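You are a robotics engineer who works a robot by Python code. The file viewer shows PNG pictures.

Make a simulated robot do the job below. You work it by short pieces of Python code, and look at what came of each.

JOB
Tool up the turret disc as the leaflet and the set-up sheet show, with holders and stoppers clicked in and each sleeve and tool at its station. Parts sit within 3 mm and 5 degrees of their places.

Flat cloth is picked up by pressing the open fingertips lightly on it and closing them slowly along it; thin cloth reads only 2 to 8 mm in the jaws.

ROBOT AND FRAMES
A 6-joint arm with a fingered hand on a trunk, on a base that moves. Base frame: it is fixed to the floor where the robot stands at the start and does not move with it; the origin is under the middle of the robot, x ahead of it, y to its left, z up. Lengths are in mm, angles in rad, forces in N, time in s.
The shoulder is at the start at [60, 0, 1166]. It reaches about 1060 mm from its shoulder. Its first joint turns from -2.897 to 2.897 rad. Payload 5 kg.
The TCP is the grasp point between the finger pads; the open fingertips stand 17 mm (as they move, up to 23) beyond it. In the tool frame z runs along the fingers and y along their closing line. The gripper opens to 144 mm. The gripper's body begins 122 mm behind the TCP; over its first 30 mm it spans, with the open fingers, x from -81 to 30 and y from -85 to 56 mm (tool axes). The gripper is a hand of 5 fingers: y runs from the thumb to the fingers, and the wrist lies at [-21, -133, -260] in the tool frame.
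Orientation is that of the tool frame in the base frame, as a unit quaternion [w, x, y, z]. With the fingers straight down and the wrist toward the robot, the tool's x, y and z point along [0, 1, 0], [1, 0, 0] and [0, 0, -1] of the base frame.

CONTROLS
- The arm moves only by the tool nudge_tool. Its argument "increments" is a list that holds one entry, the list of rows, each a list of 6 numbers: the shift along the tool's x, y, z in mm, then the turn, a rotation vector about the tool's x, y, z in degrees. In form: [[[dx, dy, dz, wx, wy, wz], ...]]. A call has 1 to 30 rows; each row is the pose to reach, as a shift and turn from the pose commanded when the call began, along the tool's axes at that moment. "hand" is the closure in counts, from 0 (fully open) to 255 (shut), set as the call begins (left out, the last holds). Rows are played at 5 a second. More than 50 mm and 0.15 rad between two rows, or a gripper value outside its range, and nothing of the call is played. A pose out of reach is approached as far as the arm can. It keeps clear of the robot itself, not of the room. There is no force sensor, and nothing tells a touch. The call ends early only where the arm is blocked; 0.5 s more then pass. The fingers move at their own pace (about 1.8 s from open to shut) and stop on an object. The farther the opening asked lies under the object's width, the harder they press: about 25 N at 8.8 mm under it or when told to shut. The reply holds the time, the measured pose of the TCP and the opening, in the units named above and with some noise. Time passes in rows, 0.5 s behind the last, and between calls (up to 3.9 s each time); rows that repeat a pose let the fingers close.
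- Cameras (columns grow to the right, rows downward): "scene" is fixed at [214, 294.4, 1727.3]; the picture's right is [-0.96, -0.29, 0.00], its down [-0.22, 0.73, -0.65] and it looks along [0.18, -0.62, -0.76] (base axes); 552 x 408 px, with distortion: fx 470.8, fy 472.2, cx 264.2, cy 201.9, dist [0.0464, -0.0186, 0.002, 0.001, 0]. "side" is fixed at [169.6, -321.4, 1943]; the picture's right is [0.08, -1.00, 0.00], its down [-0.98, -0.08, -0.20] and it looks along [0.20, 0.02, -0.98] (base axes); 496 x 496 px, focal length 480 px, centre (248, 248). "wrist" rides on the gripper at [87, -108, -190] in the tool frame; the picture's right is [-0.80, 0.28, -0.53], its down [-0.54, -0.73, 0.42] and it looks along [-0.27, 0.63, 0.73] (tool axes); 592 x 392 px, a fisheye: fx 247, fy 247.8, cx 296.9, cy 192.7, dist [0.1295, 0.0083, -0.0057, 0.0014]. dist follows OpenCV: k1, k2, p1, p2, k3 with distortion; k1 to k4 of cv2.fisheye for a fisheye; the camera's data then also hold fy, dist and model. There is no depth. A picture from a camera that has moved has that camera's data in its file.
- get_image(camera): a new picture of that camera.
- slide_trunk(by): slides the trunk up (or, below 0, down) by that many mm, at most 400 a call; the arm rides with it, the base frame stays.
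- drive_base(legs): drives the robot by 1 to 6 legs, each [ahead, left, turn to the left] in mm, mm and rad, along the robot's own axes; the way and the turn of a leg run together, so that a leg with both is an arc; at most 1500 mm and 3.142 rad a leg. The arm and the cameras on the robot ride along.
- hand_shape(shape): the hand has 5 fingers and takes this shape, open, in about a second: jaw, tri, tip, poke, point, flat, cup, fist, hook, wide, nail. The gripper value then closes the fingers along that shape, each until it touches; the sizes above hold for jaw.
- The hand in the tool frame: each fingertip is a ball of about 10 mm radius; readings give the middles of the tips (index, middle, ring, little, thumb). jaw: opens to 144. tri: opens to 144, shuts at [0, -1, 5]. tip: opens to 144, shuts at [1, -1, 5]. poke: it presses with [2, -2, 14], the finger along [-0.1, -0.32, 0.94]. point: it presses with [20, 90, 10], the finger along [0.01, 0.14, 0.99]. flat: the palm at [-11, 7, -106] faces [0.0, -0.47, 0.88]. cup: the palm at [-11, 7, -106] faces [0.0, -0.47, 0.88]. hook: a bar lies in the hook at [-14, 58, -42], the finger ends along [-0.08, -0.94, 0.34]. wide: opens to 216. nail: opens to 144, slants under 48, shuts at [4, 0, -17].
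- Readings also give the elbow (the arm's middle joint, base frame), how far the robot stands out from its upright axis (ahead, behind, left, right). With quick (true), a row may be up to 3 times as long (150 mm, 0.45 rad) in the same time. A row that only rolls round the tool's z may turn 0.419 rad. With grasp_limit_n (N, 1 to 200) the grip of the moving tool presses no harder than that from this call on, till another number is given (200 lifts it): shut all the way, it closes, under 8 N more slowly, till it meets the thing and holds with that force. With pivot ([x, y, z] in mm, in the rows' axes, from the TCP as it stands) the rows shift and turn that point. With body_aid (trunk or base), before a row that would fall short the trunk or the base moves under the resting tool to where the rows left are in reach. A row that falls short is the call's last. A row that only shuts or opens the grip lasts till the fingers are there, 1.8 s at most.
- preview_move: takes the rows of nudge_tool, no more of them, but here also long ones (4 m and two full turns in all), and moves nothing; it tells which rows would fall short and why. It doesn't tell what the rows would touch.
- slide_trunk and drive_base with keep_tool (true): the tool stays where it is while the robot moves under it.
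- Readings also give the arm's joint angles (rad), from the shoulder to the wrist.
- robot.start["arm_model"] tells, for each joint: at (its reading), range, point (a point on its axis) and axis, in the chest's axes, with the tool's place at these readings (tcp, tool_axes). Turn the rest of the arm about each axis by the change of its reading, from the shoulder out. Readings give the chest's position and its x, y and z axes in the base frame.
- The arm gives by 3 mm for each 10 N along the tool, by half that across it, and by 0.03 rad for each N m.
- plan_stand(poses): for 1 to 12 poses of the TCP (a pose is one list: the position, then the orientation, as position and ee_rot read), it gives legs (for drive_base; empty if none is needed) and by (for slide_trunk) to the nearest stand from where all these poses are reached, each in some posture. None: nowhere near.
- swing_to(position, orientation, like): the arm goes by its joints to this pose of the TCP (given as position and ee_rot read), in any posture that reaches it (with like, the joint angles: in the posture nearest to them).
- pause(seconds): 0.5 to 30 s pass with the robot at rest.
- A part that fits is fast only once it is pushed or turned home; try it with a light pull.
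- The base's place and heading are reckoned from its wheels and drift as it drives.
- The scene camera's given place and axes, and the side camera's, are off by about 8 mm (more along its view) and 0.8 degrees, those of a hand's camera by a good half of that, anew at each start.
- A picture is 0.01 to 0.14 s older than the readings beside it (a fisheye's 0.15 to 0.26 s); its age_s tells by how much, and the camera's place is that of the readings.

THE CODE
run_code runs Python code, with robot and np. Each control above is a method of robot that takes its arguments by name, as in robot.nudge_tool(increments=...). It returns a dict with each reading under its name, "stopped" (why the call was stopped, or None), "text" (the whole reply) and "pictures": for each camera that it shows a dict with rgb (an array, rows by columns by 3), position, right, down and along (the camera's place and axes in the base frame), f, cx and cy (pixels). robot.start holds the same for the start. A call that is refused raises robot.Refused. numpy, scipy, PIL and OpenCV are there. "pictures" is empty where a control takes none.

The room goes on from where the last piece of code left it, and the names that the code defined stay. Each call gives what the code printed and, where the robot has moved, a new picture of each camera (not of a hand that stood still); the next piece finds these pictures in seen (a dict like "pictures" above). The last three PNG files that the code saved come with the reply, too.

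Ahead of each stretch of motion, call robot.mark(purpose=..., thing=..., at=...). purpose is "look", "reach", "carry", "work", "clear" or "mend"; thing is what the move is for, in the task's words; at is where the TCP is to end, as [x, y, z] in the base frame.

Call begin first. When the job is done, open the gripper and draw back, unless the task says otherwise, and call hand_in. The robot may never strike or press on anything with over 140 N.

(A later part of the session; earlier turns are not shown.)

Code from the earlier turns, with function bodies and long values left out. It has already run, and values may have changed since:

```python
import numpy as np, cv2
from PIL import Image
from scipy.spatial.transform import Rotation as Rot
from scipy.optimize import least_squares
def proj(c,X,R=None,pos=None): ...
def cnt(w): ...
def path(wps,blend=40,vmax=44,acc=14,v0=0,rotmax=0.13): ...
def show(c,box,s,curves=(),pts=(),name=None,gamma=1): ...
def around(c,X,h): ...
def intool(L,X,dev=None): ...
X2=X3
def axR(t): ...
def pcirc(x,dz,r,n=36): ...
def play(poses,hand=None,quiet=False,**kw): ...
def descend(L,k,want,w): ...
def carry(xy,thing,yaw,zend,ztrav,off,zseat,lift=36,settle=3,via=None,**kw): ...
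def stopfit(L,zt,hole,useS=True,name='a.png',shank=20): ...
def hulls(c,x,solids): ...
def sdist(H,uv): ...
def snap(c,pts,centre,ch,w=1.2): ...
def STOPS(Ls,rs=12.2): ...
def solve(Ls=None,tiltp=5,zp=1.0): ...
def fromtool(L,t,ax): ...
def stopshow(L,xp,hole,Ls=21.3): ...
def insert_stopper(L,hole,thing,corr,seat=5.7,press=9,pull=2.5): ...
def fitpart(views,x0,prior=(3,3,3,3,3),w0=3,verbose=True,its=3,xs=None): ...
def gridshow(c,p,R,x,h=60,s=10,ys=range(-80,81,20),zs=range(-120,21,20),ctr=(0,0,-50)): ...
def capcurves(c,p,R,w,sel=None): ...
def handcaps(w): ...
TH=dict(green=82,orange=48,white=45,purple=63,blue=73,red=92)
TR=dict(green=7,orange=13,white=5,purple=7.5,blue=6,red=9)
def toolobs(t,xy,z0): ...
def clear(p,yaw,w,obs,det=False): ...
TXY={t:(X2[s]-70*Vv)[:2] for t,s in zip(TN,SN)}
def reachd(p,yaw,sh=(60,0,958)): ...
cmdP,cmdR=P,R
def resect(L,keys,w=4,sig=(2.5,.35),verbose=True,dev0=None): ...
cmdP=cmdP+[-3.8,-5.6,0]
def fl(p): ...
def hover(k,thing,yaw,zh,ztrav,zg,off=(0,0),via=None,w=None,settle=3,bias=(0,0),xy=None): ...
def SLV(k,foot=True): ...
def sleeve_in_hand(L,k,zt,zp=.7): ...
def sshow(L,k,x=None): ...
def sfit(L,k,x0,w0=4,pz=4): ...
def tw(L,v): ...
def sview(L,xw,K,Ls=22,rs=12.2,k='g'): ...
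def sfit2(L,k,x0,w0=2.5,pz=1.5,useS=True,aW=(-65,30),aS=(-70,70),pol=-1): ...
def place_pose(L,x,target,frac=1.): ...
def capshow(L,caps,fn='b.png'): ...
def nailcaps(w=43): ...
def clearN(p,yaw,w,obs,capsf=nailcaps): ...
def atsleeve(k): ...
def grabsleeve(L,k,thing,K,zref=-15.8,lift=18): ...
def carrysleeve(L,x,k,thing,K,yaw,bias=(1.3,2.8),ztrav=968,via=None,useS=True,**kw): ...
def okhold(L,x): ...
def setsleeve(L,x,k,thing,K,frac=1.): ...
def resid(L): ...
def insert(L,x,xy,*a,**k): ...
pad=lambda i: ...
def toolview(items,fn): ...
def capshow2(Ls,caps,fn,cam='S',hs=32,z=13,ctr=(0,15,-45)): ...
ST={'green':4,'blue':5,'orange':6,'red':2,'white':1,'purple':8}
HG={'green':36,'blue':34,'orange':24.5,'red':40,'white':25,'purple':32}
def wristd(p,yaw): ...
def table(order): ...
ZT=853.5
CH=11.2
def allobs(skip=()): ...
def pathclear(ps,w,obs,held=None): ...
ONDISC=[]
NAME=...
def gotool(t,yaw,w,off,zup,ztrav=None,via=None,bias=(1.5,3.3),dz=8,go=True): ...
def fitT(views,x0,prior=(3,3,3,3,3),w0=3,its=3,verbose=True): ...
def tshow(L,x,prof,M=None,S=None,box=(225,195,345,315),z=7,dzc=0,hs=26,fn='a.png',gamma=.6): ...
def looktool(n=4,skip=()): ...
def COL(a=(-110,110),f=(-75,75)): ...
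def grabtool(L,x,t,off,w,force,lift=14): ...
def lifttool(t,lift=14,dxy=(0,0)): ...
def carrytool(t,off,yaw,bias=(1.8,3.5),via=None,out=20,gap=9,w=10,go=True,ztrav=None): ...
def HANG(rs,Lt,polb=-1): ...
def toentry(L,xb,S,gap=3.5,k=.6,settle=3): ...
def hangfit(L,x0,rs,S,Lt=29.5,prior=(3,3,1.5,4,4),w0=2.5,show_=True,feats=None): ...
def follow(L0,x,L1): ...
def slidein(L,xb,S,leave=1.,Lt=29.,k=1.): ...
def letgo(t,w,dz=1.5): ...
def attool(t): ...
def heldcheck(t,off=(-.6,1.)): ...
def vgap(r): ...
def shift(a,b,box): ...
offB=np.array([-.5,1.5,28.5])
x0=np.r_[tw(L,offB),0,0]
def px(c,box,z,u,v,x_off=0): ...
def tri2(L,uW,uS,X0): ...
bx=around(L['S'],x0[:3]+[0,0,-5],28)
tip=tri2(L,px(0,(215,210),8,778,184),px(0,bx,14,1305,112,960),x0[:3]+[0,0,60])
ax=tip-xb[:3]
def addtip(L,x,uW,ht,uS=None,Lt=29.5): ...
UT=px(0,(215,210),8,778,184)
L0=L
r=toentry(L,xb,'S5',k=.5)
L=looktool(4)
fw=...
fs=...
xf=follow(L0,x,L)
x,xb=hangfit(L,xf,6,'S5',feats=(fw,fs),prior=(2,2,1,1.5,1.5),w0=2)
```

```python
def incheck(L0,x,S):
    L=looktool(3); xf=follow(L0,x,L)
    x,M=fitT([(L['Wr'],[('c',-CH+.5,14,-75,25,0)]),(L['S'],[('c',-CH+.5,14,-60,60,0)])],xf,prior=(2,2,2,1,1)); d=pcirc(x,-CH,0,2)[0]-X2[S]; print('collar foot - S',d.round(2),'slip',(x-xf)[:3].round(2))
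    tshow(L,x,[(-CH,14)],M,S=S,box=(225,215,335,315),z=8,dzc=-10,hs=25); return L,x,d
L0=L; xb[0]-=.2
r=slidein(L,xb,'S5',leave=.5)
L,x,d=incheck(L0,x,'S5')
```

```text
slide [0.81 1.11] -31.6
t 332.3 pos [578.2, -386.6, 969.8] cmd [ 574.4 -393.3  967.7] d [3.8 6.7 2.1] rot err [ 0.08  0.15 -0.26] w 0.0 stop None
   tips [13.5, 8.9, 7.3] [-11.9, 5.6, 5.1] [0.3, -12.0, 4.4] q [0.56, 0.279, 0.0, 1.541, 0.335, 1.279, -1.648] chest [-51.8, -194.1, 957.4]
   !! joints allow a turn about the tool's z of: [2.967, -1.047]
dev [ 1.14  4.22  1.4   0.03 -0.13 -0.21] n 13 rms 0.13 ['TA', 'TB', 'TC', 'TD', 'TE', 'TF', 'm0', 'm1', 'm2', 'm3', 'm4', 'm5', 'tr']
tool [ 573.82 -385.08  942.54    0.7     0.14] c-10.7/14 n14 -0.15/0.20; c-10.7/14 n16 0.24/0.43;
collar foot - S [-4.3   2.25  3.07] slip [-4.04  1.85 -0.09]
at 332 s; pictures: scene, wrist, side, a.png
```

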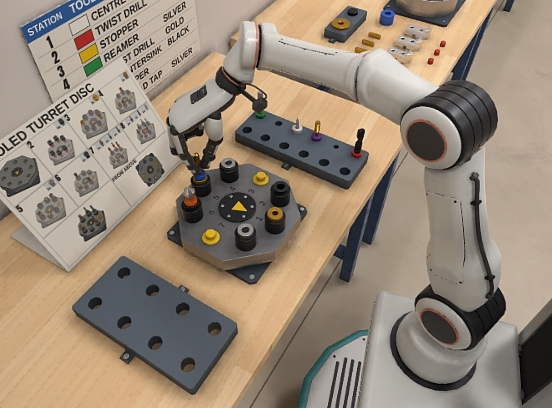

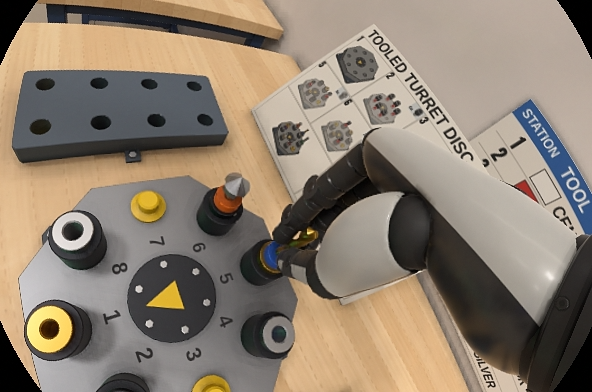

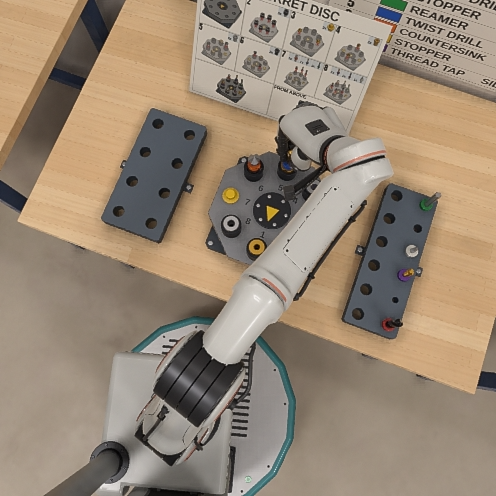

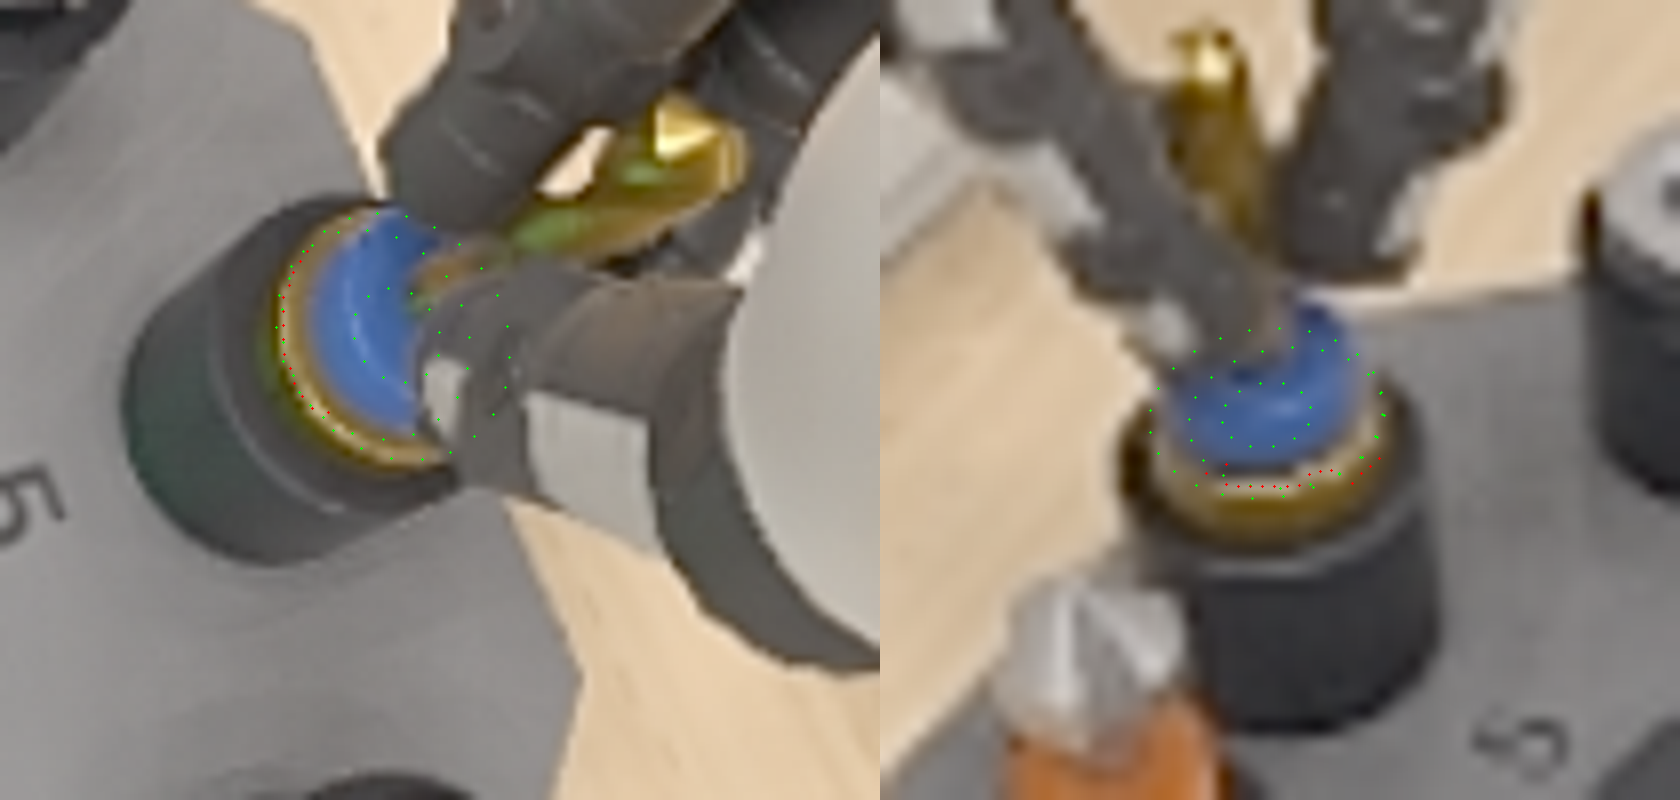

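```python
CPOL={'blue':(.7,0,-.7),'orange':(-.7,0,.7),'green':(.4,-.8,.4),'red':(-.7,.7,0),'purple':(-.4,.8,-.4),'white':(0,0,-1)}
def FOOT(t,a=(-75,25)): return [('c',-CH+.5,14,*a,CPOL[t])]
def letgo(t,w,dz=1.5):
    robot.mark(purpose='clear',thing=NAME[t],at=fl(np.r_[cmdP[:2],cmdP[2]+25]))
    r=play([(cmdP-[0,0,dz],cmdR)]*3,hand=cnt(w))
    if r['gripper_width']<w-6: r=play([(cmdP.copy(),cmdR)])
    ONDISC.append(t); S='S%d'%ST[t]
    L=looktool(4)
    x,M=fitT([(L['Wr'],FOOT(t,(-75,40))),(L['S'],FOOT(t,(-60,60)))],np.r_[X2[S][:2],930.5+CH,0,0],prior=(.5,.5,2,1,1),w0=2); d=pcirc(x,-CH,0,2)[0]-X2[S]; print('collar foot - S',d.round(2))
    tshow(L,x,[(-CH,14),(0,14)],M,S=S,box=(225,210,335,310),z=7,dzc=0,hs=25,fn='b.png'); X2['C'+S[1]]=x[:3].copy()
    return L,d
L,d=letgo('blue',36,dz=2)
assert d[2]<4.2
xt=cmdR[:,0]; v1=cmdP-55*np.r_[xt[:2],0]+[0,0,14]
ps=gotool('green',-55,36,(-.6,1.),0,ztrav=975,via=(v1,cmdR,25),dz=6,go=False)
```

```text
t 333.4 pos [578.2, -387.0, 965.5] cmd [ 574.4 -393.3  965.7] d [ 3.8  6.3 -0.2] rot err [ 0.14  0.25 -0.25] w 35.9 stop None
   tips [12.1, 29.2, 6.4] [-11.9, 28.6, 6.1] [0.4, -29.8, 4.5] q [0.562, 0.281, 0.0, 1.546, 0.34, 1.274, -1.651] chest [-51.8, -194.1, 957.4]
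   !! joints allow a turn about the tool's z of: [2.967, -1.047]
dev [ 1.07  3.78  0.18  0.04 -0.11 -0.22] n 13 rms 0.14 ['TA', 'TB', 'TC', 'TD', 'TE', 'TF', 'm0', 'm1', 'm2', 'm3', 'm4', 'm5', 'tr']
tool [ 577.92 -387.17  942.2     0.      0.09] c-10.7/14 n16 -0.08/0.11; c-10.7/14 n16 0.09/0.09;
collar foot - S [-0.2   0.02  2.72]
21 rows; clearance (np.float64(7.8), 0, 0, 11)
at 333 s; pictures: scene, wrist, side, b.png
```

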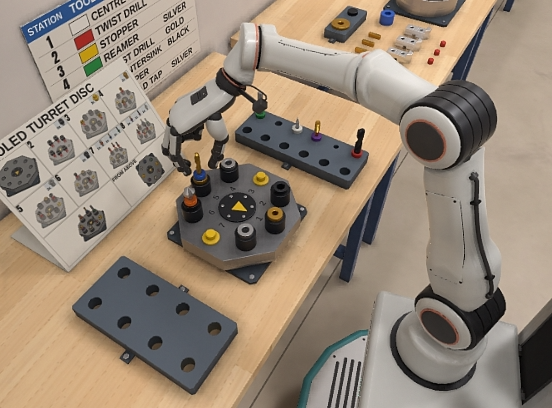

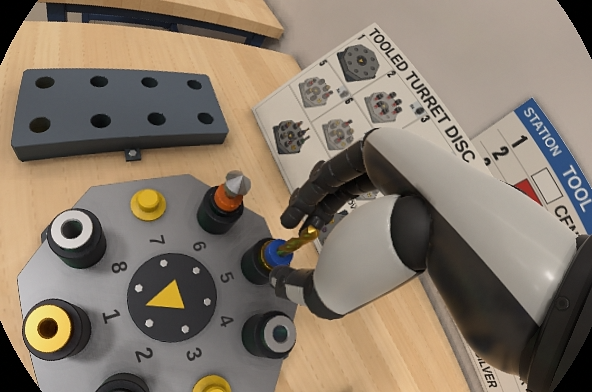

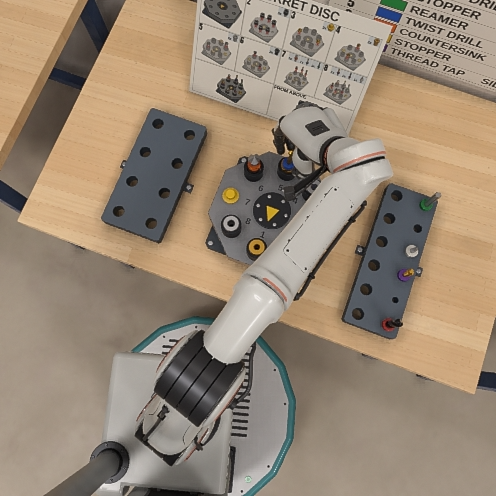

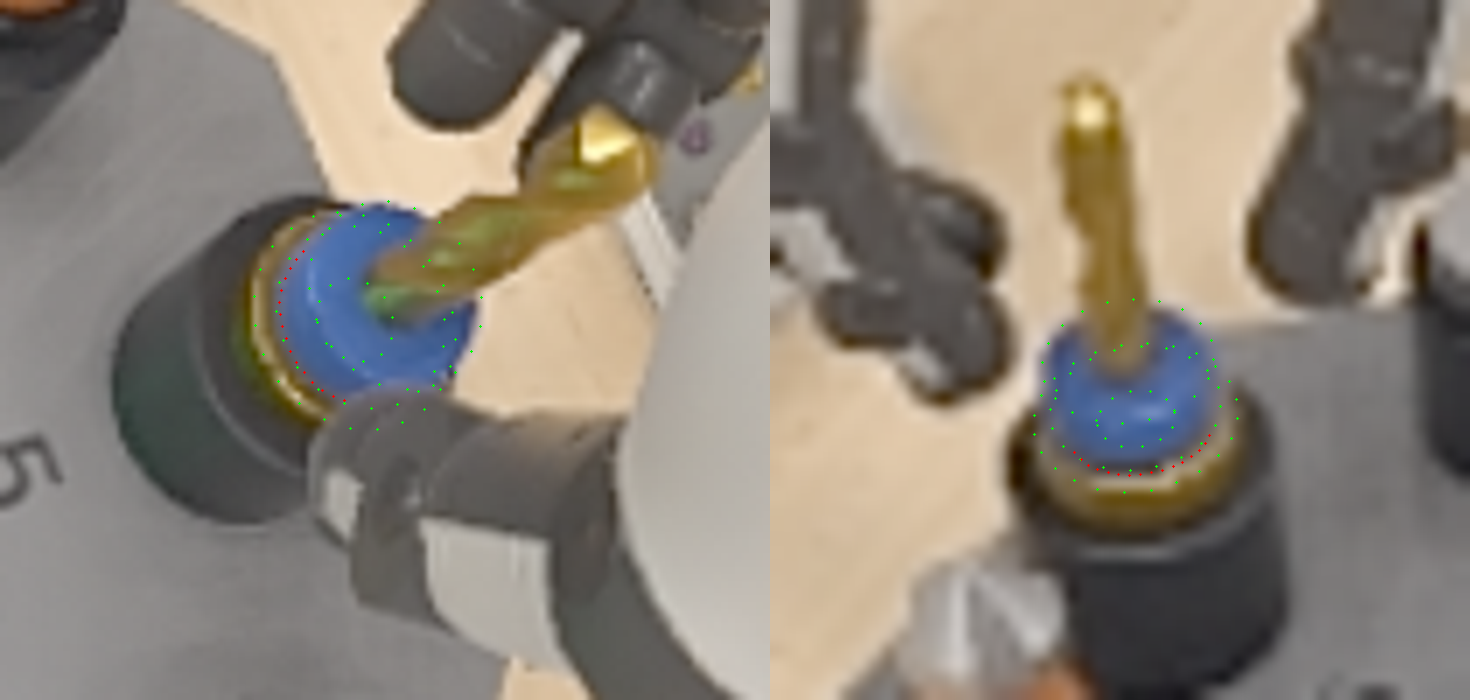

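```python
def attool(t):
    L=looktool(4); x0=np.r_[TXY[t],ZT+CH,0,0]
    x,M=fitT([(L['Wr'],[('c',0,14,-115,-75,CPOL[t]),('c',0,14,75,100,CPOL[t])]+FOOT(t,(-80,70)))],x0,prior=(3,3,.3,.2,.2),w0=2.5); print('moved',(x-x0)[:2].round(2),'in tool',intool(L,x[:3]).round(2))
    tshow(L,x,[(0,14),(-CH,14),(TH[t]-CH-3,TR[t])],M,box=(235,190,345,300),z=7,dzc=20); return L,x
r=gotool('green',-55,36,(-.6,1.),0,ztrav=975,via=(v1,cmdR,25),dz=6)
L,x=attool('green')
```

```text
21 rows; clearance (np.float64(7.8), 0, 0, 11)
t 337.9 pos [538.4, -718.6, 898.4] cmd [ 533.  -724.2  900.5] d [ 5.4  5.6 -2.1] rot err [ 0.03 -0.11 -0.09] w 35.9 stop None
   tips [13.0, 27.4, 6.1] [-11.9, 28.6, 6.1] [0.4, -29.8, 4.5] q [0.773, 0.51, 0.0, 1.37, -0.38, 0.733, 0.117] chest [-51.5, -194.5, 958.4]
   !! joints allow a turn about the tool's z of: [1.396, -1.396]
dev by reading [ 3.1   3.39 -2.1   0.    0.    0.  ]
tool [ 533.02 -722.66  864.7    -0.      0.01] c0/14 n6 -0.29/0.46; c-10.7/14 n17 0.08/0.17;
moved [-1.56 -0.6 ] in tool [-3.59 -0.25 33.7 ]
at 338 s; pictures: scene, wrist, side, a.png
```

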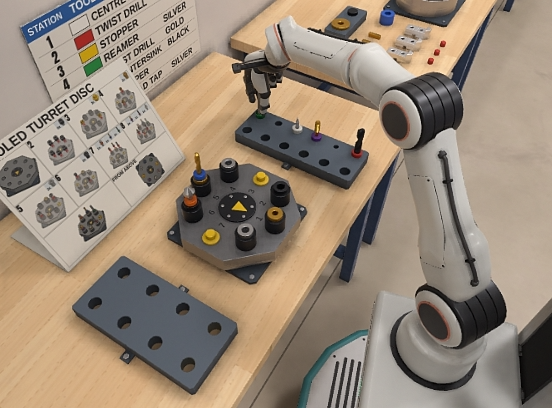

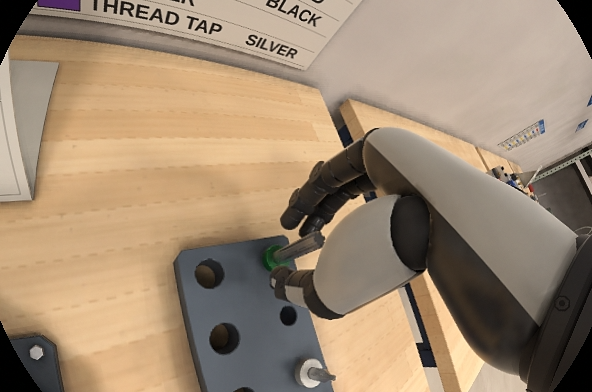

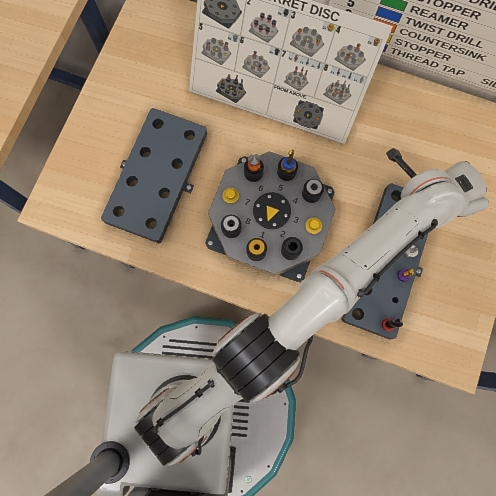

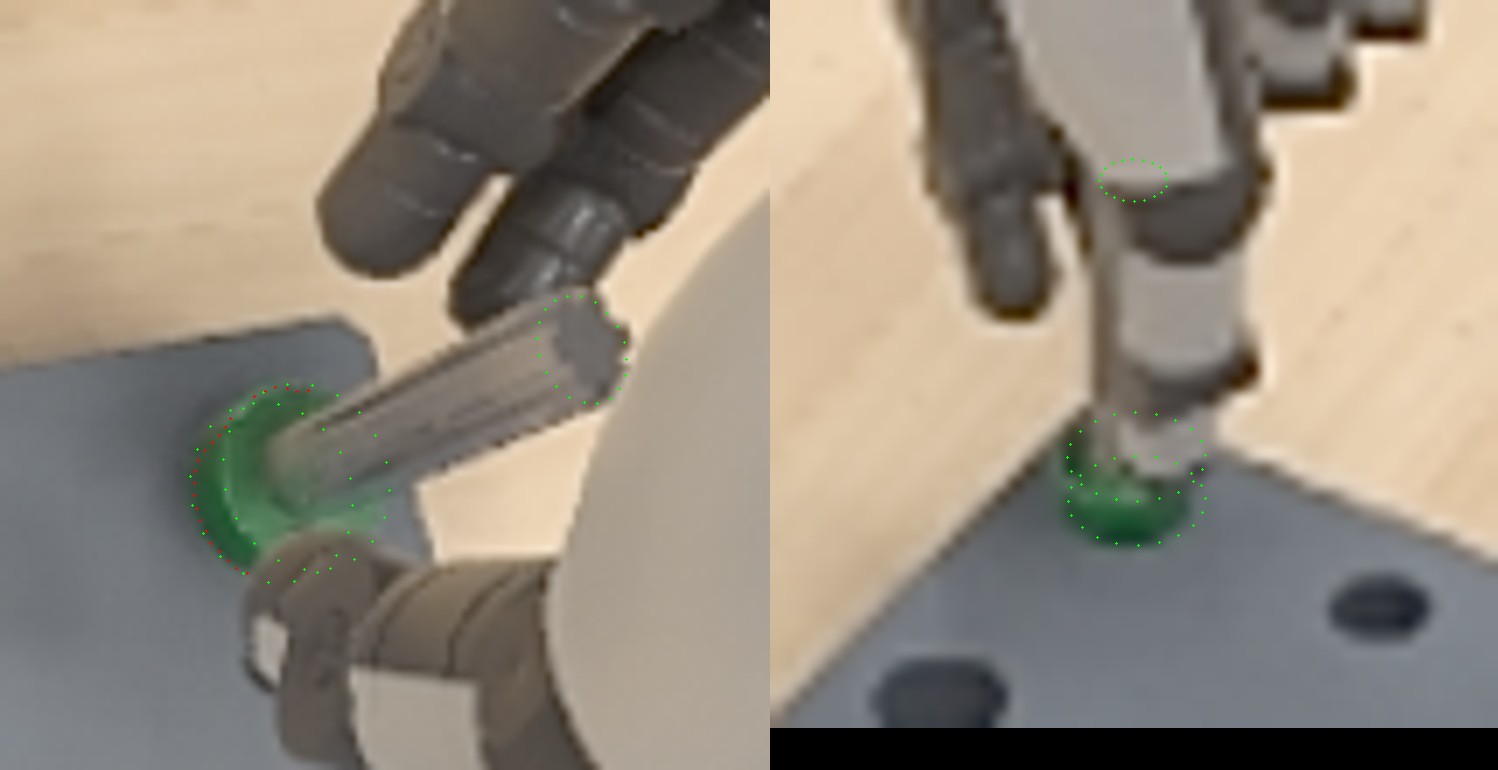

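```python
TXY['green']=x[:2].copy()
def heldcheck(t,off=(-.6,1.)):
    L=looktool(3)
    x,M=fitT([(L['Wr'],[('c',0,14,-115,-75,CPOL[t])]+FOOT(t,(-80,30)))],np.r_[tw(L,[*off,5+HG[t]-CH]),0,0],prior=(2,2,1,2,2),w0=3); print('in tool',intool(L,x[:3]).round(2),'lifted %.1f'%(x[2]-ZT-CH))
    tshow(L,x,[(0,14),(-CH,14),(TH[t]-CH-3,TR[t])],M,box=(235,190,345,300),z=7,dzc=10); return L,x
r=grabtool(L,x,'green',(-1.1,.8),26,7); vgap(r)
assert 1<r['gripper_width']<14
r=lifttool('green'); vgap(r)
L,x=heldcheck('green')
```

```text
move [-2.64 -0.57 -3.9 ]
t 339.5 pos [535.3, -718.8, 898.0] cmd [ 530.4 -724.8  896.6] d [4.9 6.  1.4] rot err [ 0.03 -0.11 -0.09] w 25.0 stop None
   tips [12.2, 23.2, 5.5] [-12.1, 22.8, 6.8] [0.4, -24.2, 4.1] q [0.778, 0.504, 0.0, 1.386, -0.375, 0.721, 0.115] chest [-51.5, -194.4, 958.4]
   !! joints allow a turn about the tool's z of: [1.396, -1.396]
t 341.6 pos [535.3, -719.0, 897.6] cmd [ 530.4 -724.8  896.6] d [4.9 5.8 1. ] rot err [ 0.03 -0.11 -0.09] w 5.4 stop None
   tips [10.7, 11.3, 5.9] [-12.9, 10.2, 4.6] [0.1, -14.8, 4.3] q [0.778, 0.504, 0.0, 1.386, -0.375, 0.721, 0.115] chest [-51.5, -194.5, 958.4]
   !! joints allow a turn about the tool's z of: [1.396, -1.396]
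spread 23.6 R 15.5 thumb to line 25.6
t 343.0 pos [534.6, -717.8, 909.9] cmd [ 530.4 -724.8  910.6] d [ 4.2  7.  -0.7] rot err [ 0.03 -0.11 -0.09] w 3.2 stop None
   tips [13.1, 10.0, 6.0] [-11.9, 10.4, 6.7] [0.1, -14.8, 4.3] q [0.778, 0.497, 0.0, 1.363, -0.377, 0.756, 0.096] chest [-51.5, -194.5, 958.4]
   !! joints allow a turn about the tool's z of: [1.396, -1.396]
spread 25.0 R 15.6 thumb to line 25.0
dev by reading [ 1.95  4.76 -0.7   0.    0.    0.  ]
tool [ 531.83 -720.47  880.01   -0.11    0.6 ] c0/14 n6 -0.02/0.12; c-10.7/14 n15 0.02/0.07;
in tool [-0.65  0.12 29.89] lifted 15.3
at 343 s; pictures: scene, wrist, side, a.png
```

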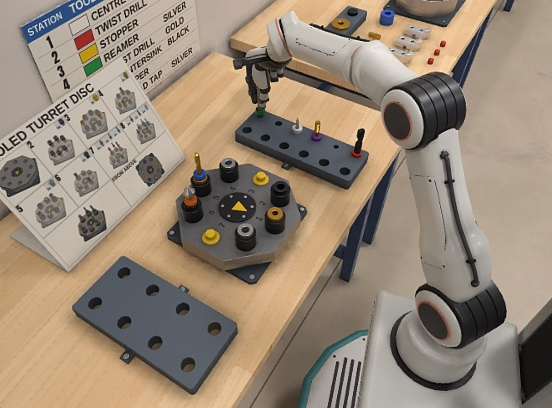

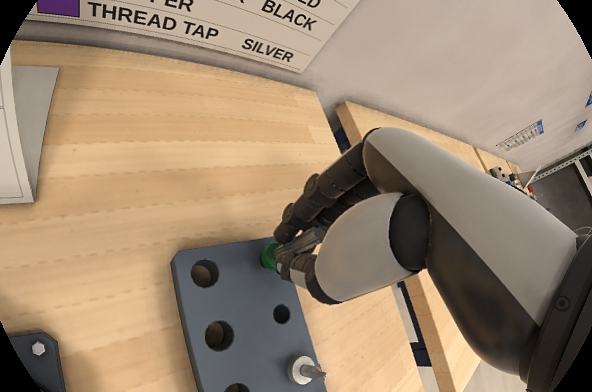

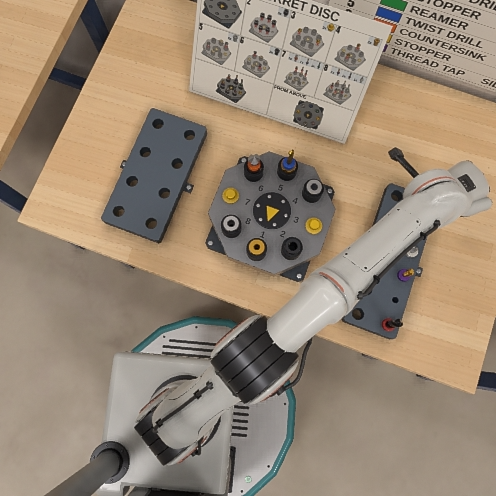

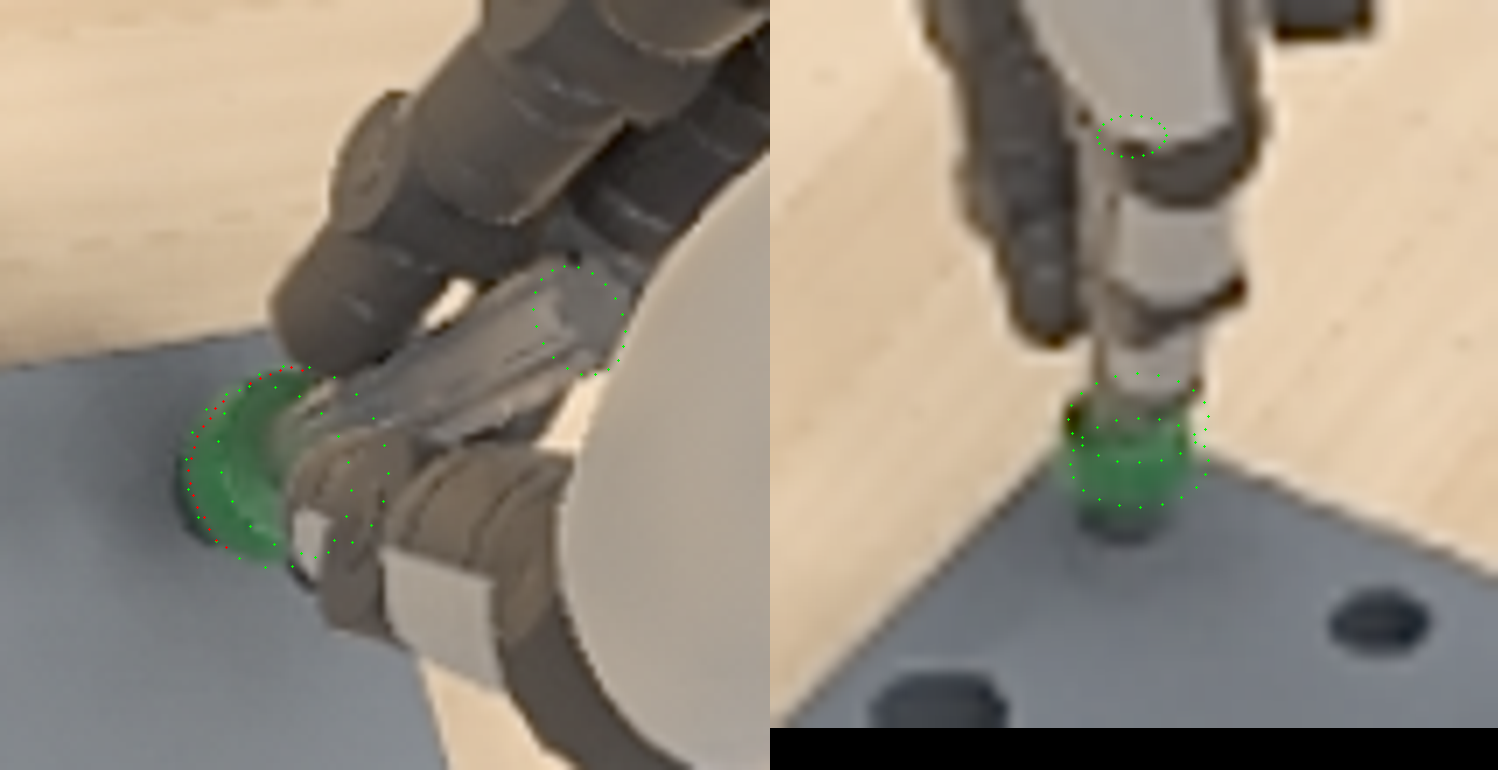

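```python
offG=np.array([-.4,0,28.5])
r=carrytool('green',offG,8,out=18,w=5,bias=(2,3.5)); vgap(r)
L=looktool(5)
x0=np.r_[tw(L,offG),0,0]
def HANG2(t,rs,polS=0,polW=0,polb=-1):
    fw=FOOT(t,(-75,35))+[('s',-CH-28,-CH-20,rs,-1,polW),('s',-CH-28,-CH-20,rs,1,polW),('c',-CH-29.5,rs,-75,76,polb)]
    fs=FOOT(t,(-80,80))+[('s',-CH-28,-CH-11,rs,-1,polS),('s',-CH-28,-CH-11,rs,1,polS),('c',-CH-29.5,rs,-75,76,polb)]
    return fw,fs
x,xb=hangfit(L,x0,7.5,'S4',feats=HANG2('green',7.5))
tshow(L,x,[(69,6.6)],box=(215,205,335,305),z=8,dzc=5,hs=28,fn='b.png')
```

```text
19 rows; clearance ((np.float64(34.1), 18, 0, 9), (np.float64(8.3), 18, 12))
t 347.1 pos [532.7, -443.8, 1007.9] cmd [ 528.1 -451.1 1007. ] d [4.6 7.3 0.9] rot err [-0.02  0.32 -0.3 ] w 2.1 stop None
   tips [12.9, 11.1, 5.6] [-11.9, 10.4, 6.7] [-0.2, -14.2, 4.1] q [0.628, 0.115, 0.0, 1.635, 0.222, 1.131, -1.283] chest [-51.2, -194.9, 958.7]
   !! joints allow a turn about the tool's z of: [2.793, -1.222]
spread 24.8 R 15.6 thumb to line 24.9
dev [ 2.98  4.95  0.6  -0.18  0.03 -0.32] n 13 rms 0.11 ['TA', 'TB', 'TC', 'TD', 'TE', 'TF', 'm0', 'm1', 'm2', 'm3', 'm4', 'm5', 'tr']
tool [ 532.22 -446.97  977.46    0.12    0.39] c-10.7/14 n15 -0.05/0.08; s-39.2/-1 n6 0.24/0.60; s-39.2/1 n6 -0.46/0.53; c-40.7/7.5 n11 -0.12/0.07; c-10.7/14 n22 0.15/0.20; s-39.2/-1 n11 -0.06/0.11; s-39.2/1 n9 0.29/0.07; c-40.7/7.5 n9 -0.04/0.07;
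bottom-S [1.74 1.12 7.91] collar in tool [-0.86  1.   30.15]
at 347 s; pictures: scene, wrist, side, a.png, b.png
```

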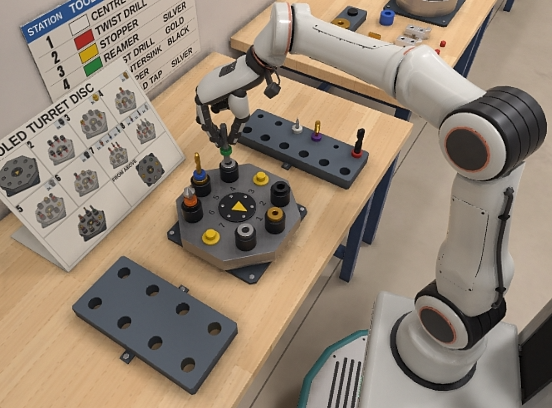

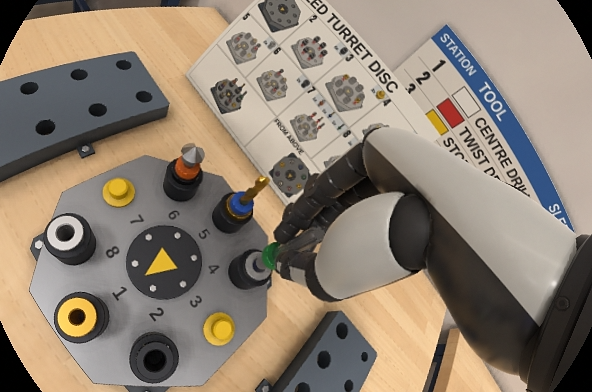

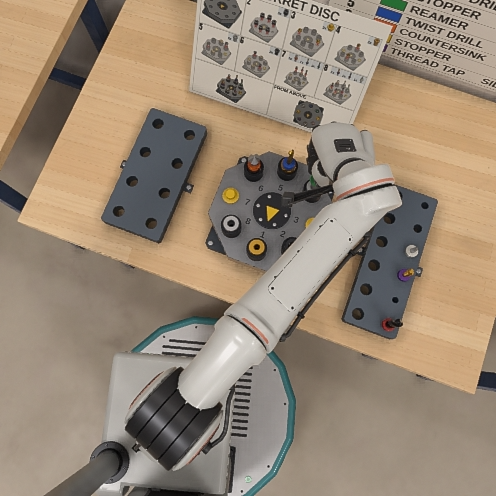

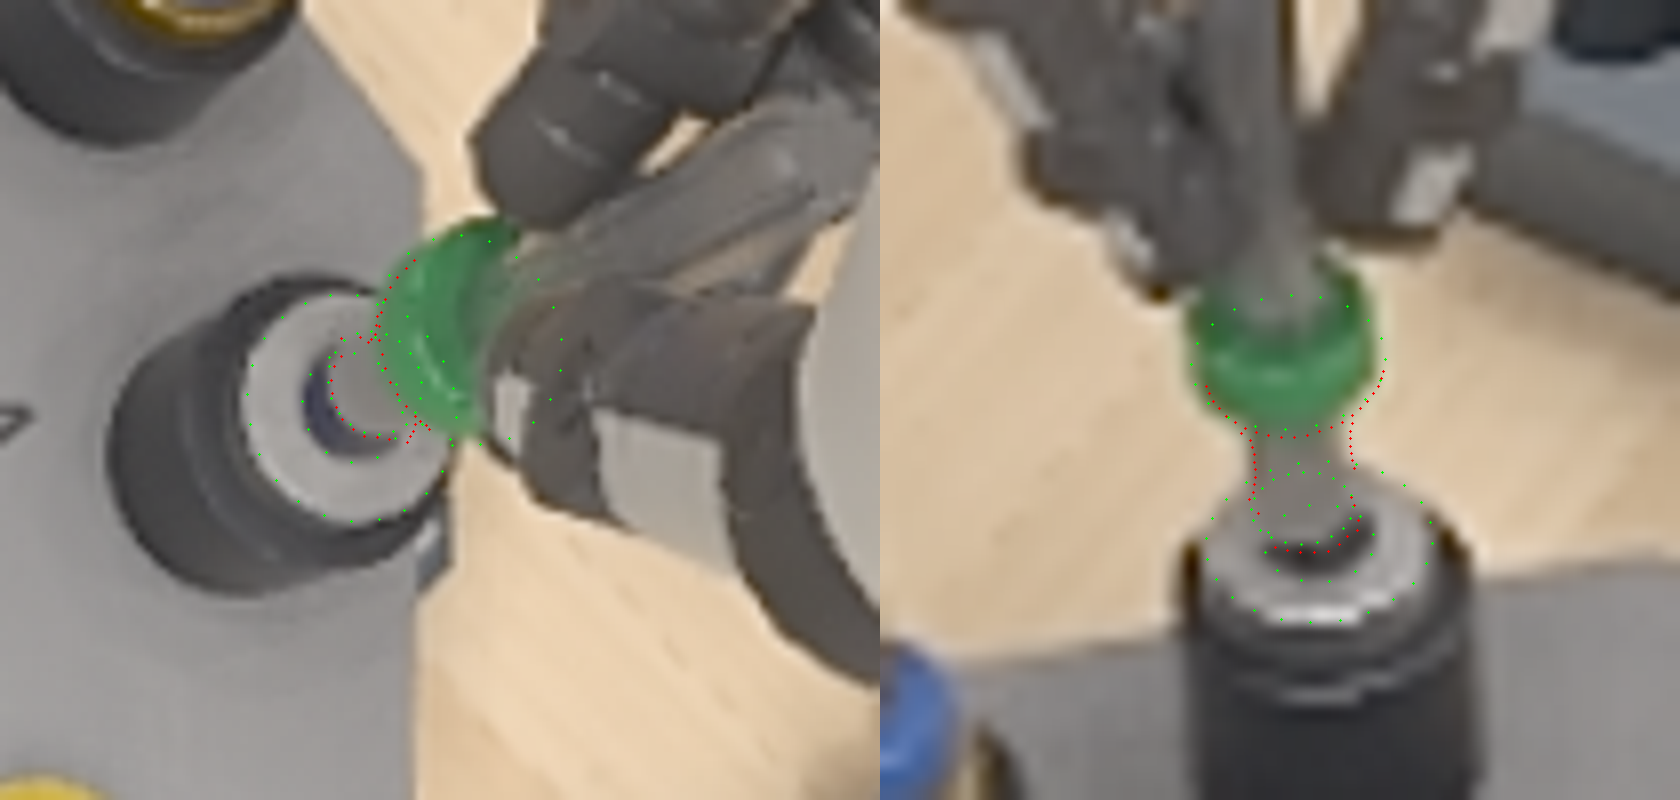

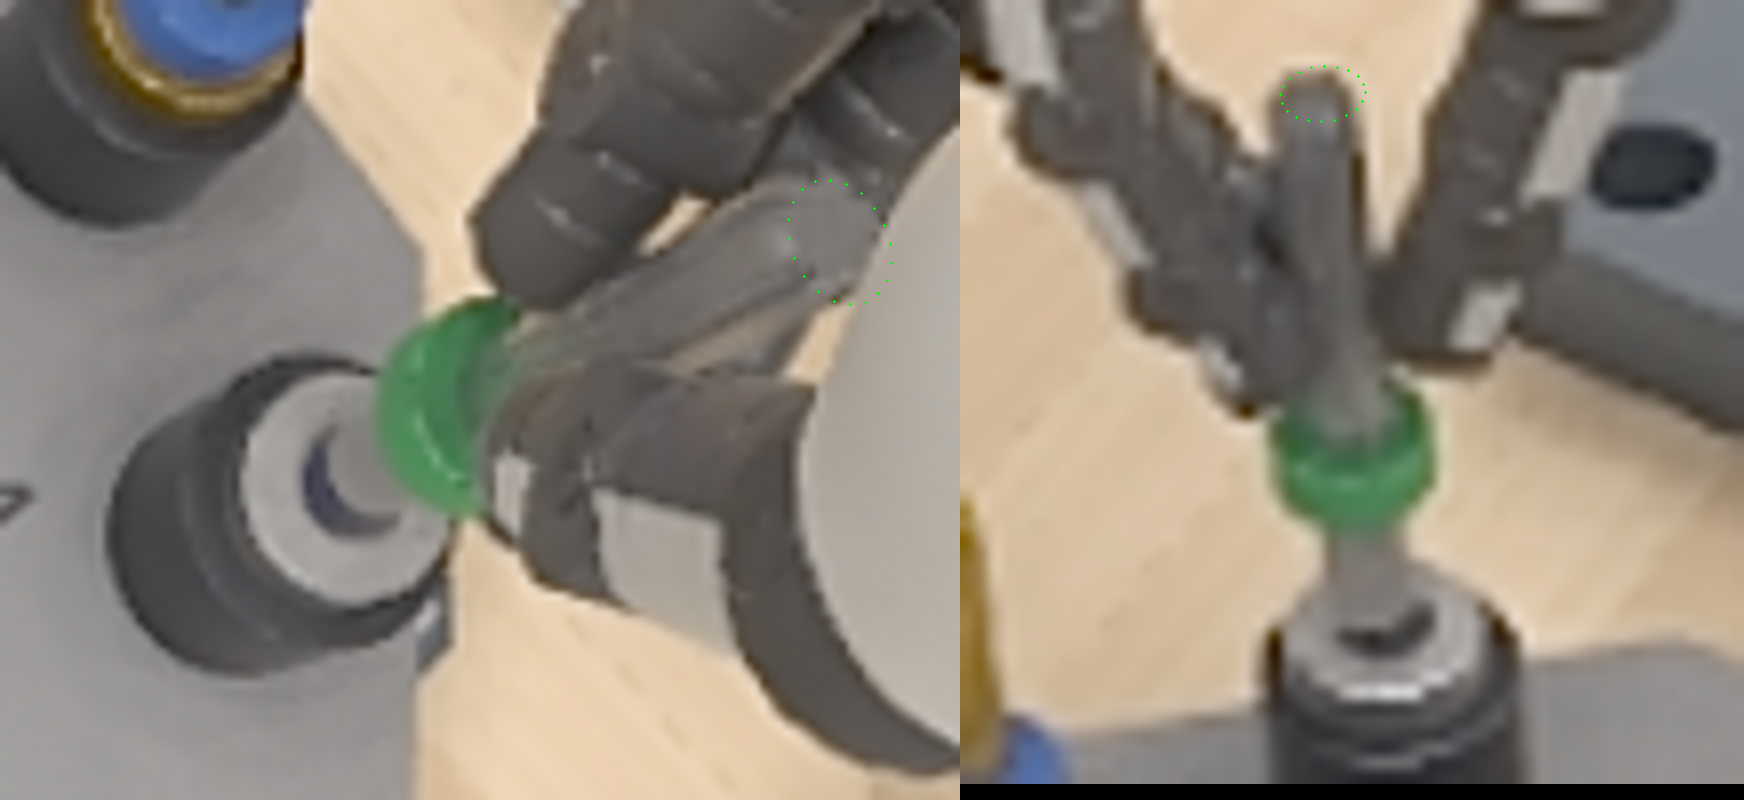

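```python
def insertT(L,xb,S,leave=0.,Lt=29.):
    e=.8*(L['dev'][:2]-np.array([1.5,3.4])); p1,R1=place_pose(L,xb,np.r_[X2[S][:2]+e,929.3+2.5])
    print('hyst',e.round(2),'shift',(p1-cmdP).round(2),'turn',np.degrees(Rot.from_matrix(R1@cmdR.T).as_rotvec()).round(1))
    ps=path([(p1,R1,3),(p1-[0,0,8],R1,3),(p1-[0,0,2.5+Lt-leave],R1,7)],blend=[1,2]); return play(ps+ps[-1:]*2)
def incheck(L0,x,t):
    S='S%d'%ST[t]; L=looktool(3); xf=follow(L0,x,L)
    x,M=fitT([(L['Wr'],FOOT(t)),(L['S'],FOOT(t,(-60,60)))],xf,prior=(2,2,2,1,1),w0=2.5); d=pcirc(x,-CH,0,2)[0]-X2[S]; print('collar foot - S',d.round(2),'slip',(x-xf)[:3].round(2))
    tshow(L,x,[(-CH,14)],M,S=S,box=(225,215,335,315),z=8,dzc=-10,hs=25); return L,x,d
xb[3:]=(-.3,1.0); L0=L
r=insertT(L,xb,'S4',leave=.5)
L,x,d=incheck(L0,x,'green')
```

```text
hyst [1.19 1.24] shift [-1.79 -0.25 -4.98] turn [ 0.3 -1.  -0. ]
t 349.4 pos [530.3, -444.8, 973.3] cmd [ 526.3 -451.3  971. ] d [4.  6.5 2.3] rot err [0.09 0.05 0.19] w 2.7 stop None
   tips [12.9, 11.1, 5.6] [-11.9, 10.4, 6.7] [0.4, -15.0, 4.5] q [0.646, 0.119, 0.0, 1.724, 0.321, 1.042, -1.354] chest [-51.5, -194.7, 958.8]
   !! joints allow a turn about the tool's z of: [2.967, -1.396]
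dev [ 1.53  3.96  1.48  0.01 -0.05  0.11] n 13 rms 0.14 ['TA', 'TB', 'TC', 'TD', 'TE', 'TF', 'm0', 'm1', 'm2', 'm3', 'm4', 'm5', 'tr']
tool [ 529.31 -447.73  942.67    0.55   -0.59] c-10.7/14 n14 -0.06/0.18; c-10.7/14 n16 0.02/0.07;
collar foot - S [-0.77  0.38  2.63] slip [-0.23  0.21  0.3 ]
at 349 s; pictures: scene, wrist, side, a.png
```

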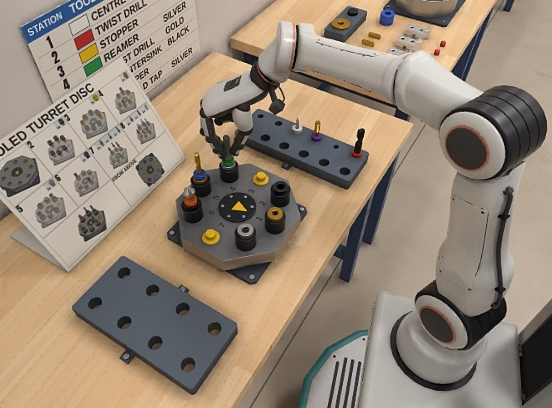

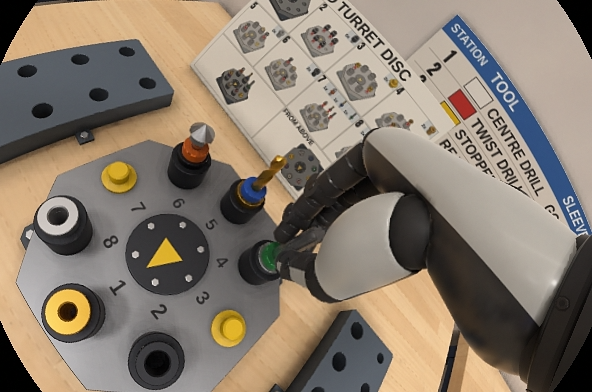

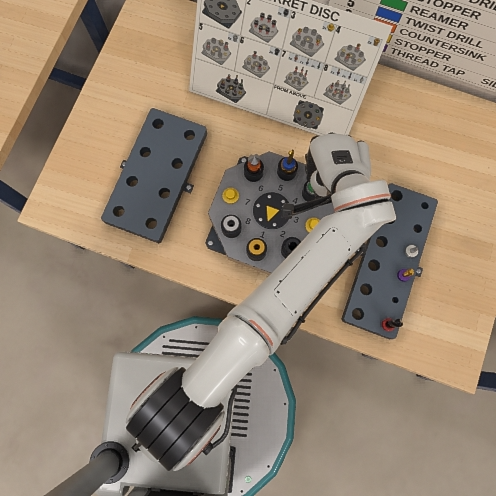

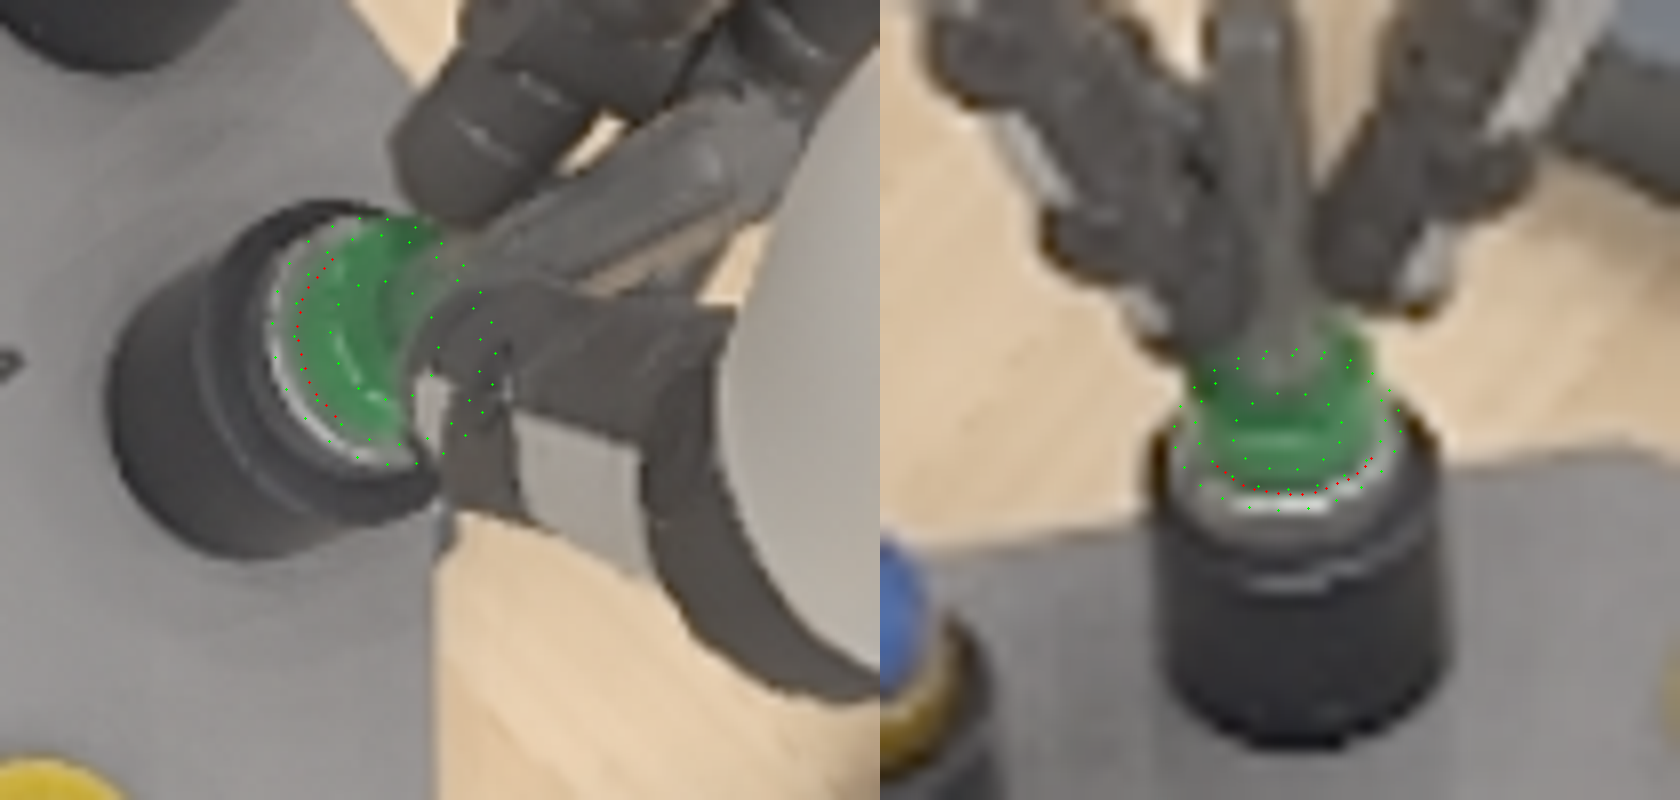

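```python
L,d=letgo('green',36,dz=0)
assert d[2]<4.2
xt=cmdR[:,0]; v1=cmdP-60*np.r_[xt[:2],0]+[0,0,4]
HG['white']=25.5
r=gotool('white',22,36,(-.6,1.),0,ztrav=955,via=(v1,cmdR,25),dz=7)
L,x=attool('white')
c=L['Wr']
a=show(c,(255,222,315,278),14,[pcirc(x,h,rr,16) for h,rr in [(0,14),(0,5),(19,5),(34,.1)]],gamma=.8); b=show(c,(255,222,315,278),14,[],gamma=.8)
Image.fromarray(np.hstack([a,b])).save('c.png')
```

```text
t 351.8 pos [529.8, -445.5, 968.9] cmd [ 526.3 -451.3  971. ] d [ 3.5  5.8 -2.1] rot err [0.08 0.21 0.28] w 36.5 stop None
   tips [12.3, 27.3, 6.2] [-11.1, 29.1, 5.3] [0.9, -30.2, 3.4] q [0.646, 0.122, 0.0, 1.728, 0.323, 1.037, -1.354] chest [-51.3, -194.9, 958.7]
   !! joints allow a turn about the tool's z of: [2.967, -1.396]
dev [ 1.    3.93 -0.74 -0.07  0.04  0.1 ] n 13 rms 0.15 ['TA', 'TB', 'TC', 'TD', 'TE', 'TF', 'm0', 'm1', 'm2', 'm3', 'm4', 'm5', 'tr']
tool [ 529.9  -447.83  942.14    0.15    0.15] c-10.7/14 n16 -0.13/0.09; c-10.7/14 n16 0.18/0.05;
collar foot - S [-0.32  0.2   2.09]
15 rows; clearance (np.float64(7.4), 1, 0, 11)
t 354.9 pos [416.8, -687.6, 891.6] cmd [ 416.3 -692.8  891. ] d [0.5 5.2 0.6] rot err [ 0.32  0.06 -0.08] w 36.5 stop None
   tips [12.3, 27.3, 6.2] [-11.1, 29.1, 5.3] [0.9, -30.2, 3.4] q [1.089, 0.595, 0.0, 1.258, 0.225, 1.534, -2.115] chest [-52.1, -195.2, 958.4]
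   !! joints allow a turn about the tool's z of: [1.047, -0.698]
dev [ 0.35  2.58  1.96  0.02 -0.09  0.1 ] n 5 rms 0.12 ['m0', 'm1', 'm2', 'm3', 'p2']
tool [ 420.78 -689.92  864.72    0.     -0.  ] c0/14 n6 -0.07/0.04; c0/14 n4 -0.02/0.09; c-10.7/14 n20 0.01/0.11;
moved [ 1.87 -0.21] in tool [-1.26  3.95 28.25]
at 355 s; pictures: scene, wrist, side, b.png, a.png, c.png
```

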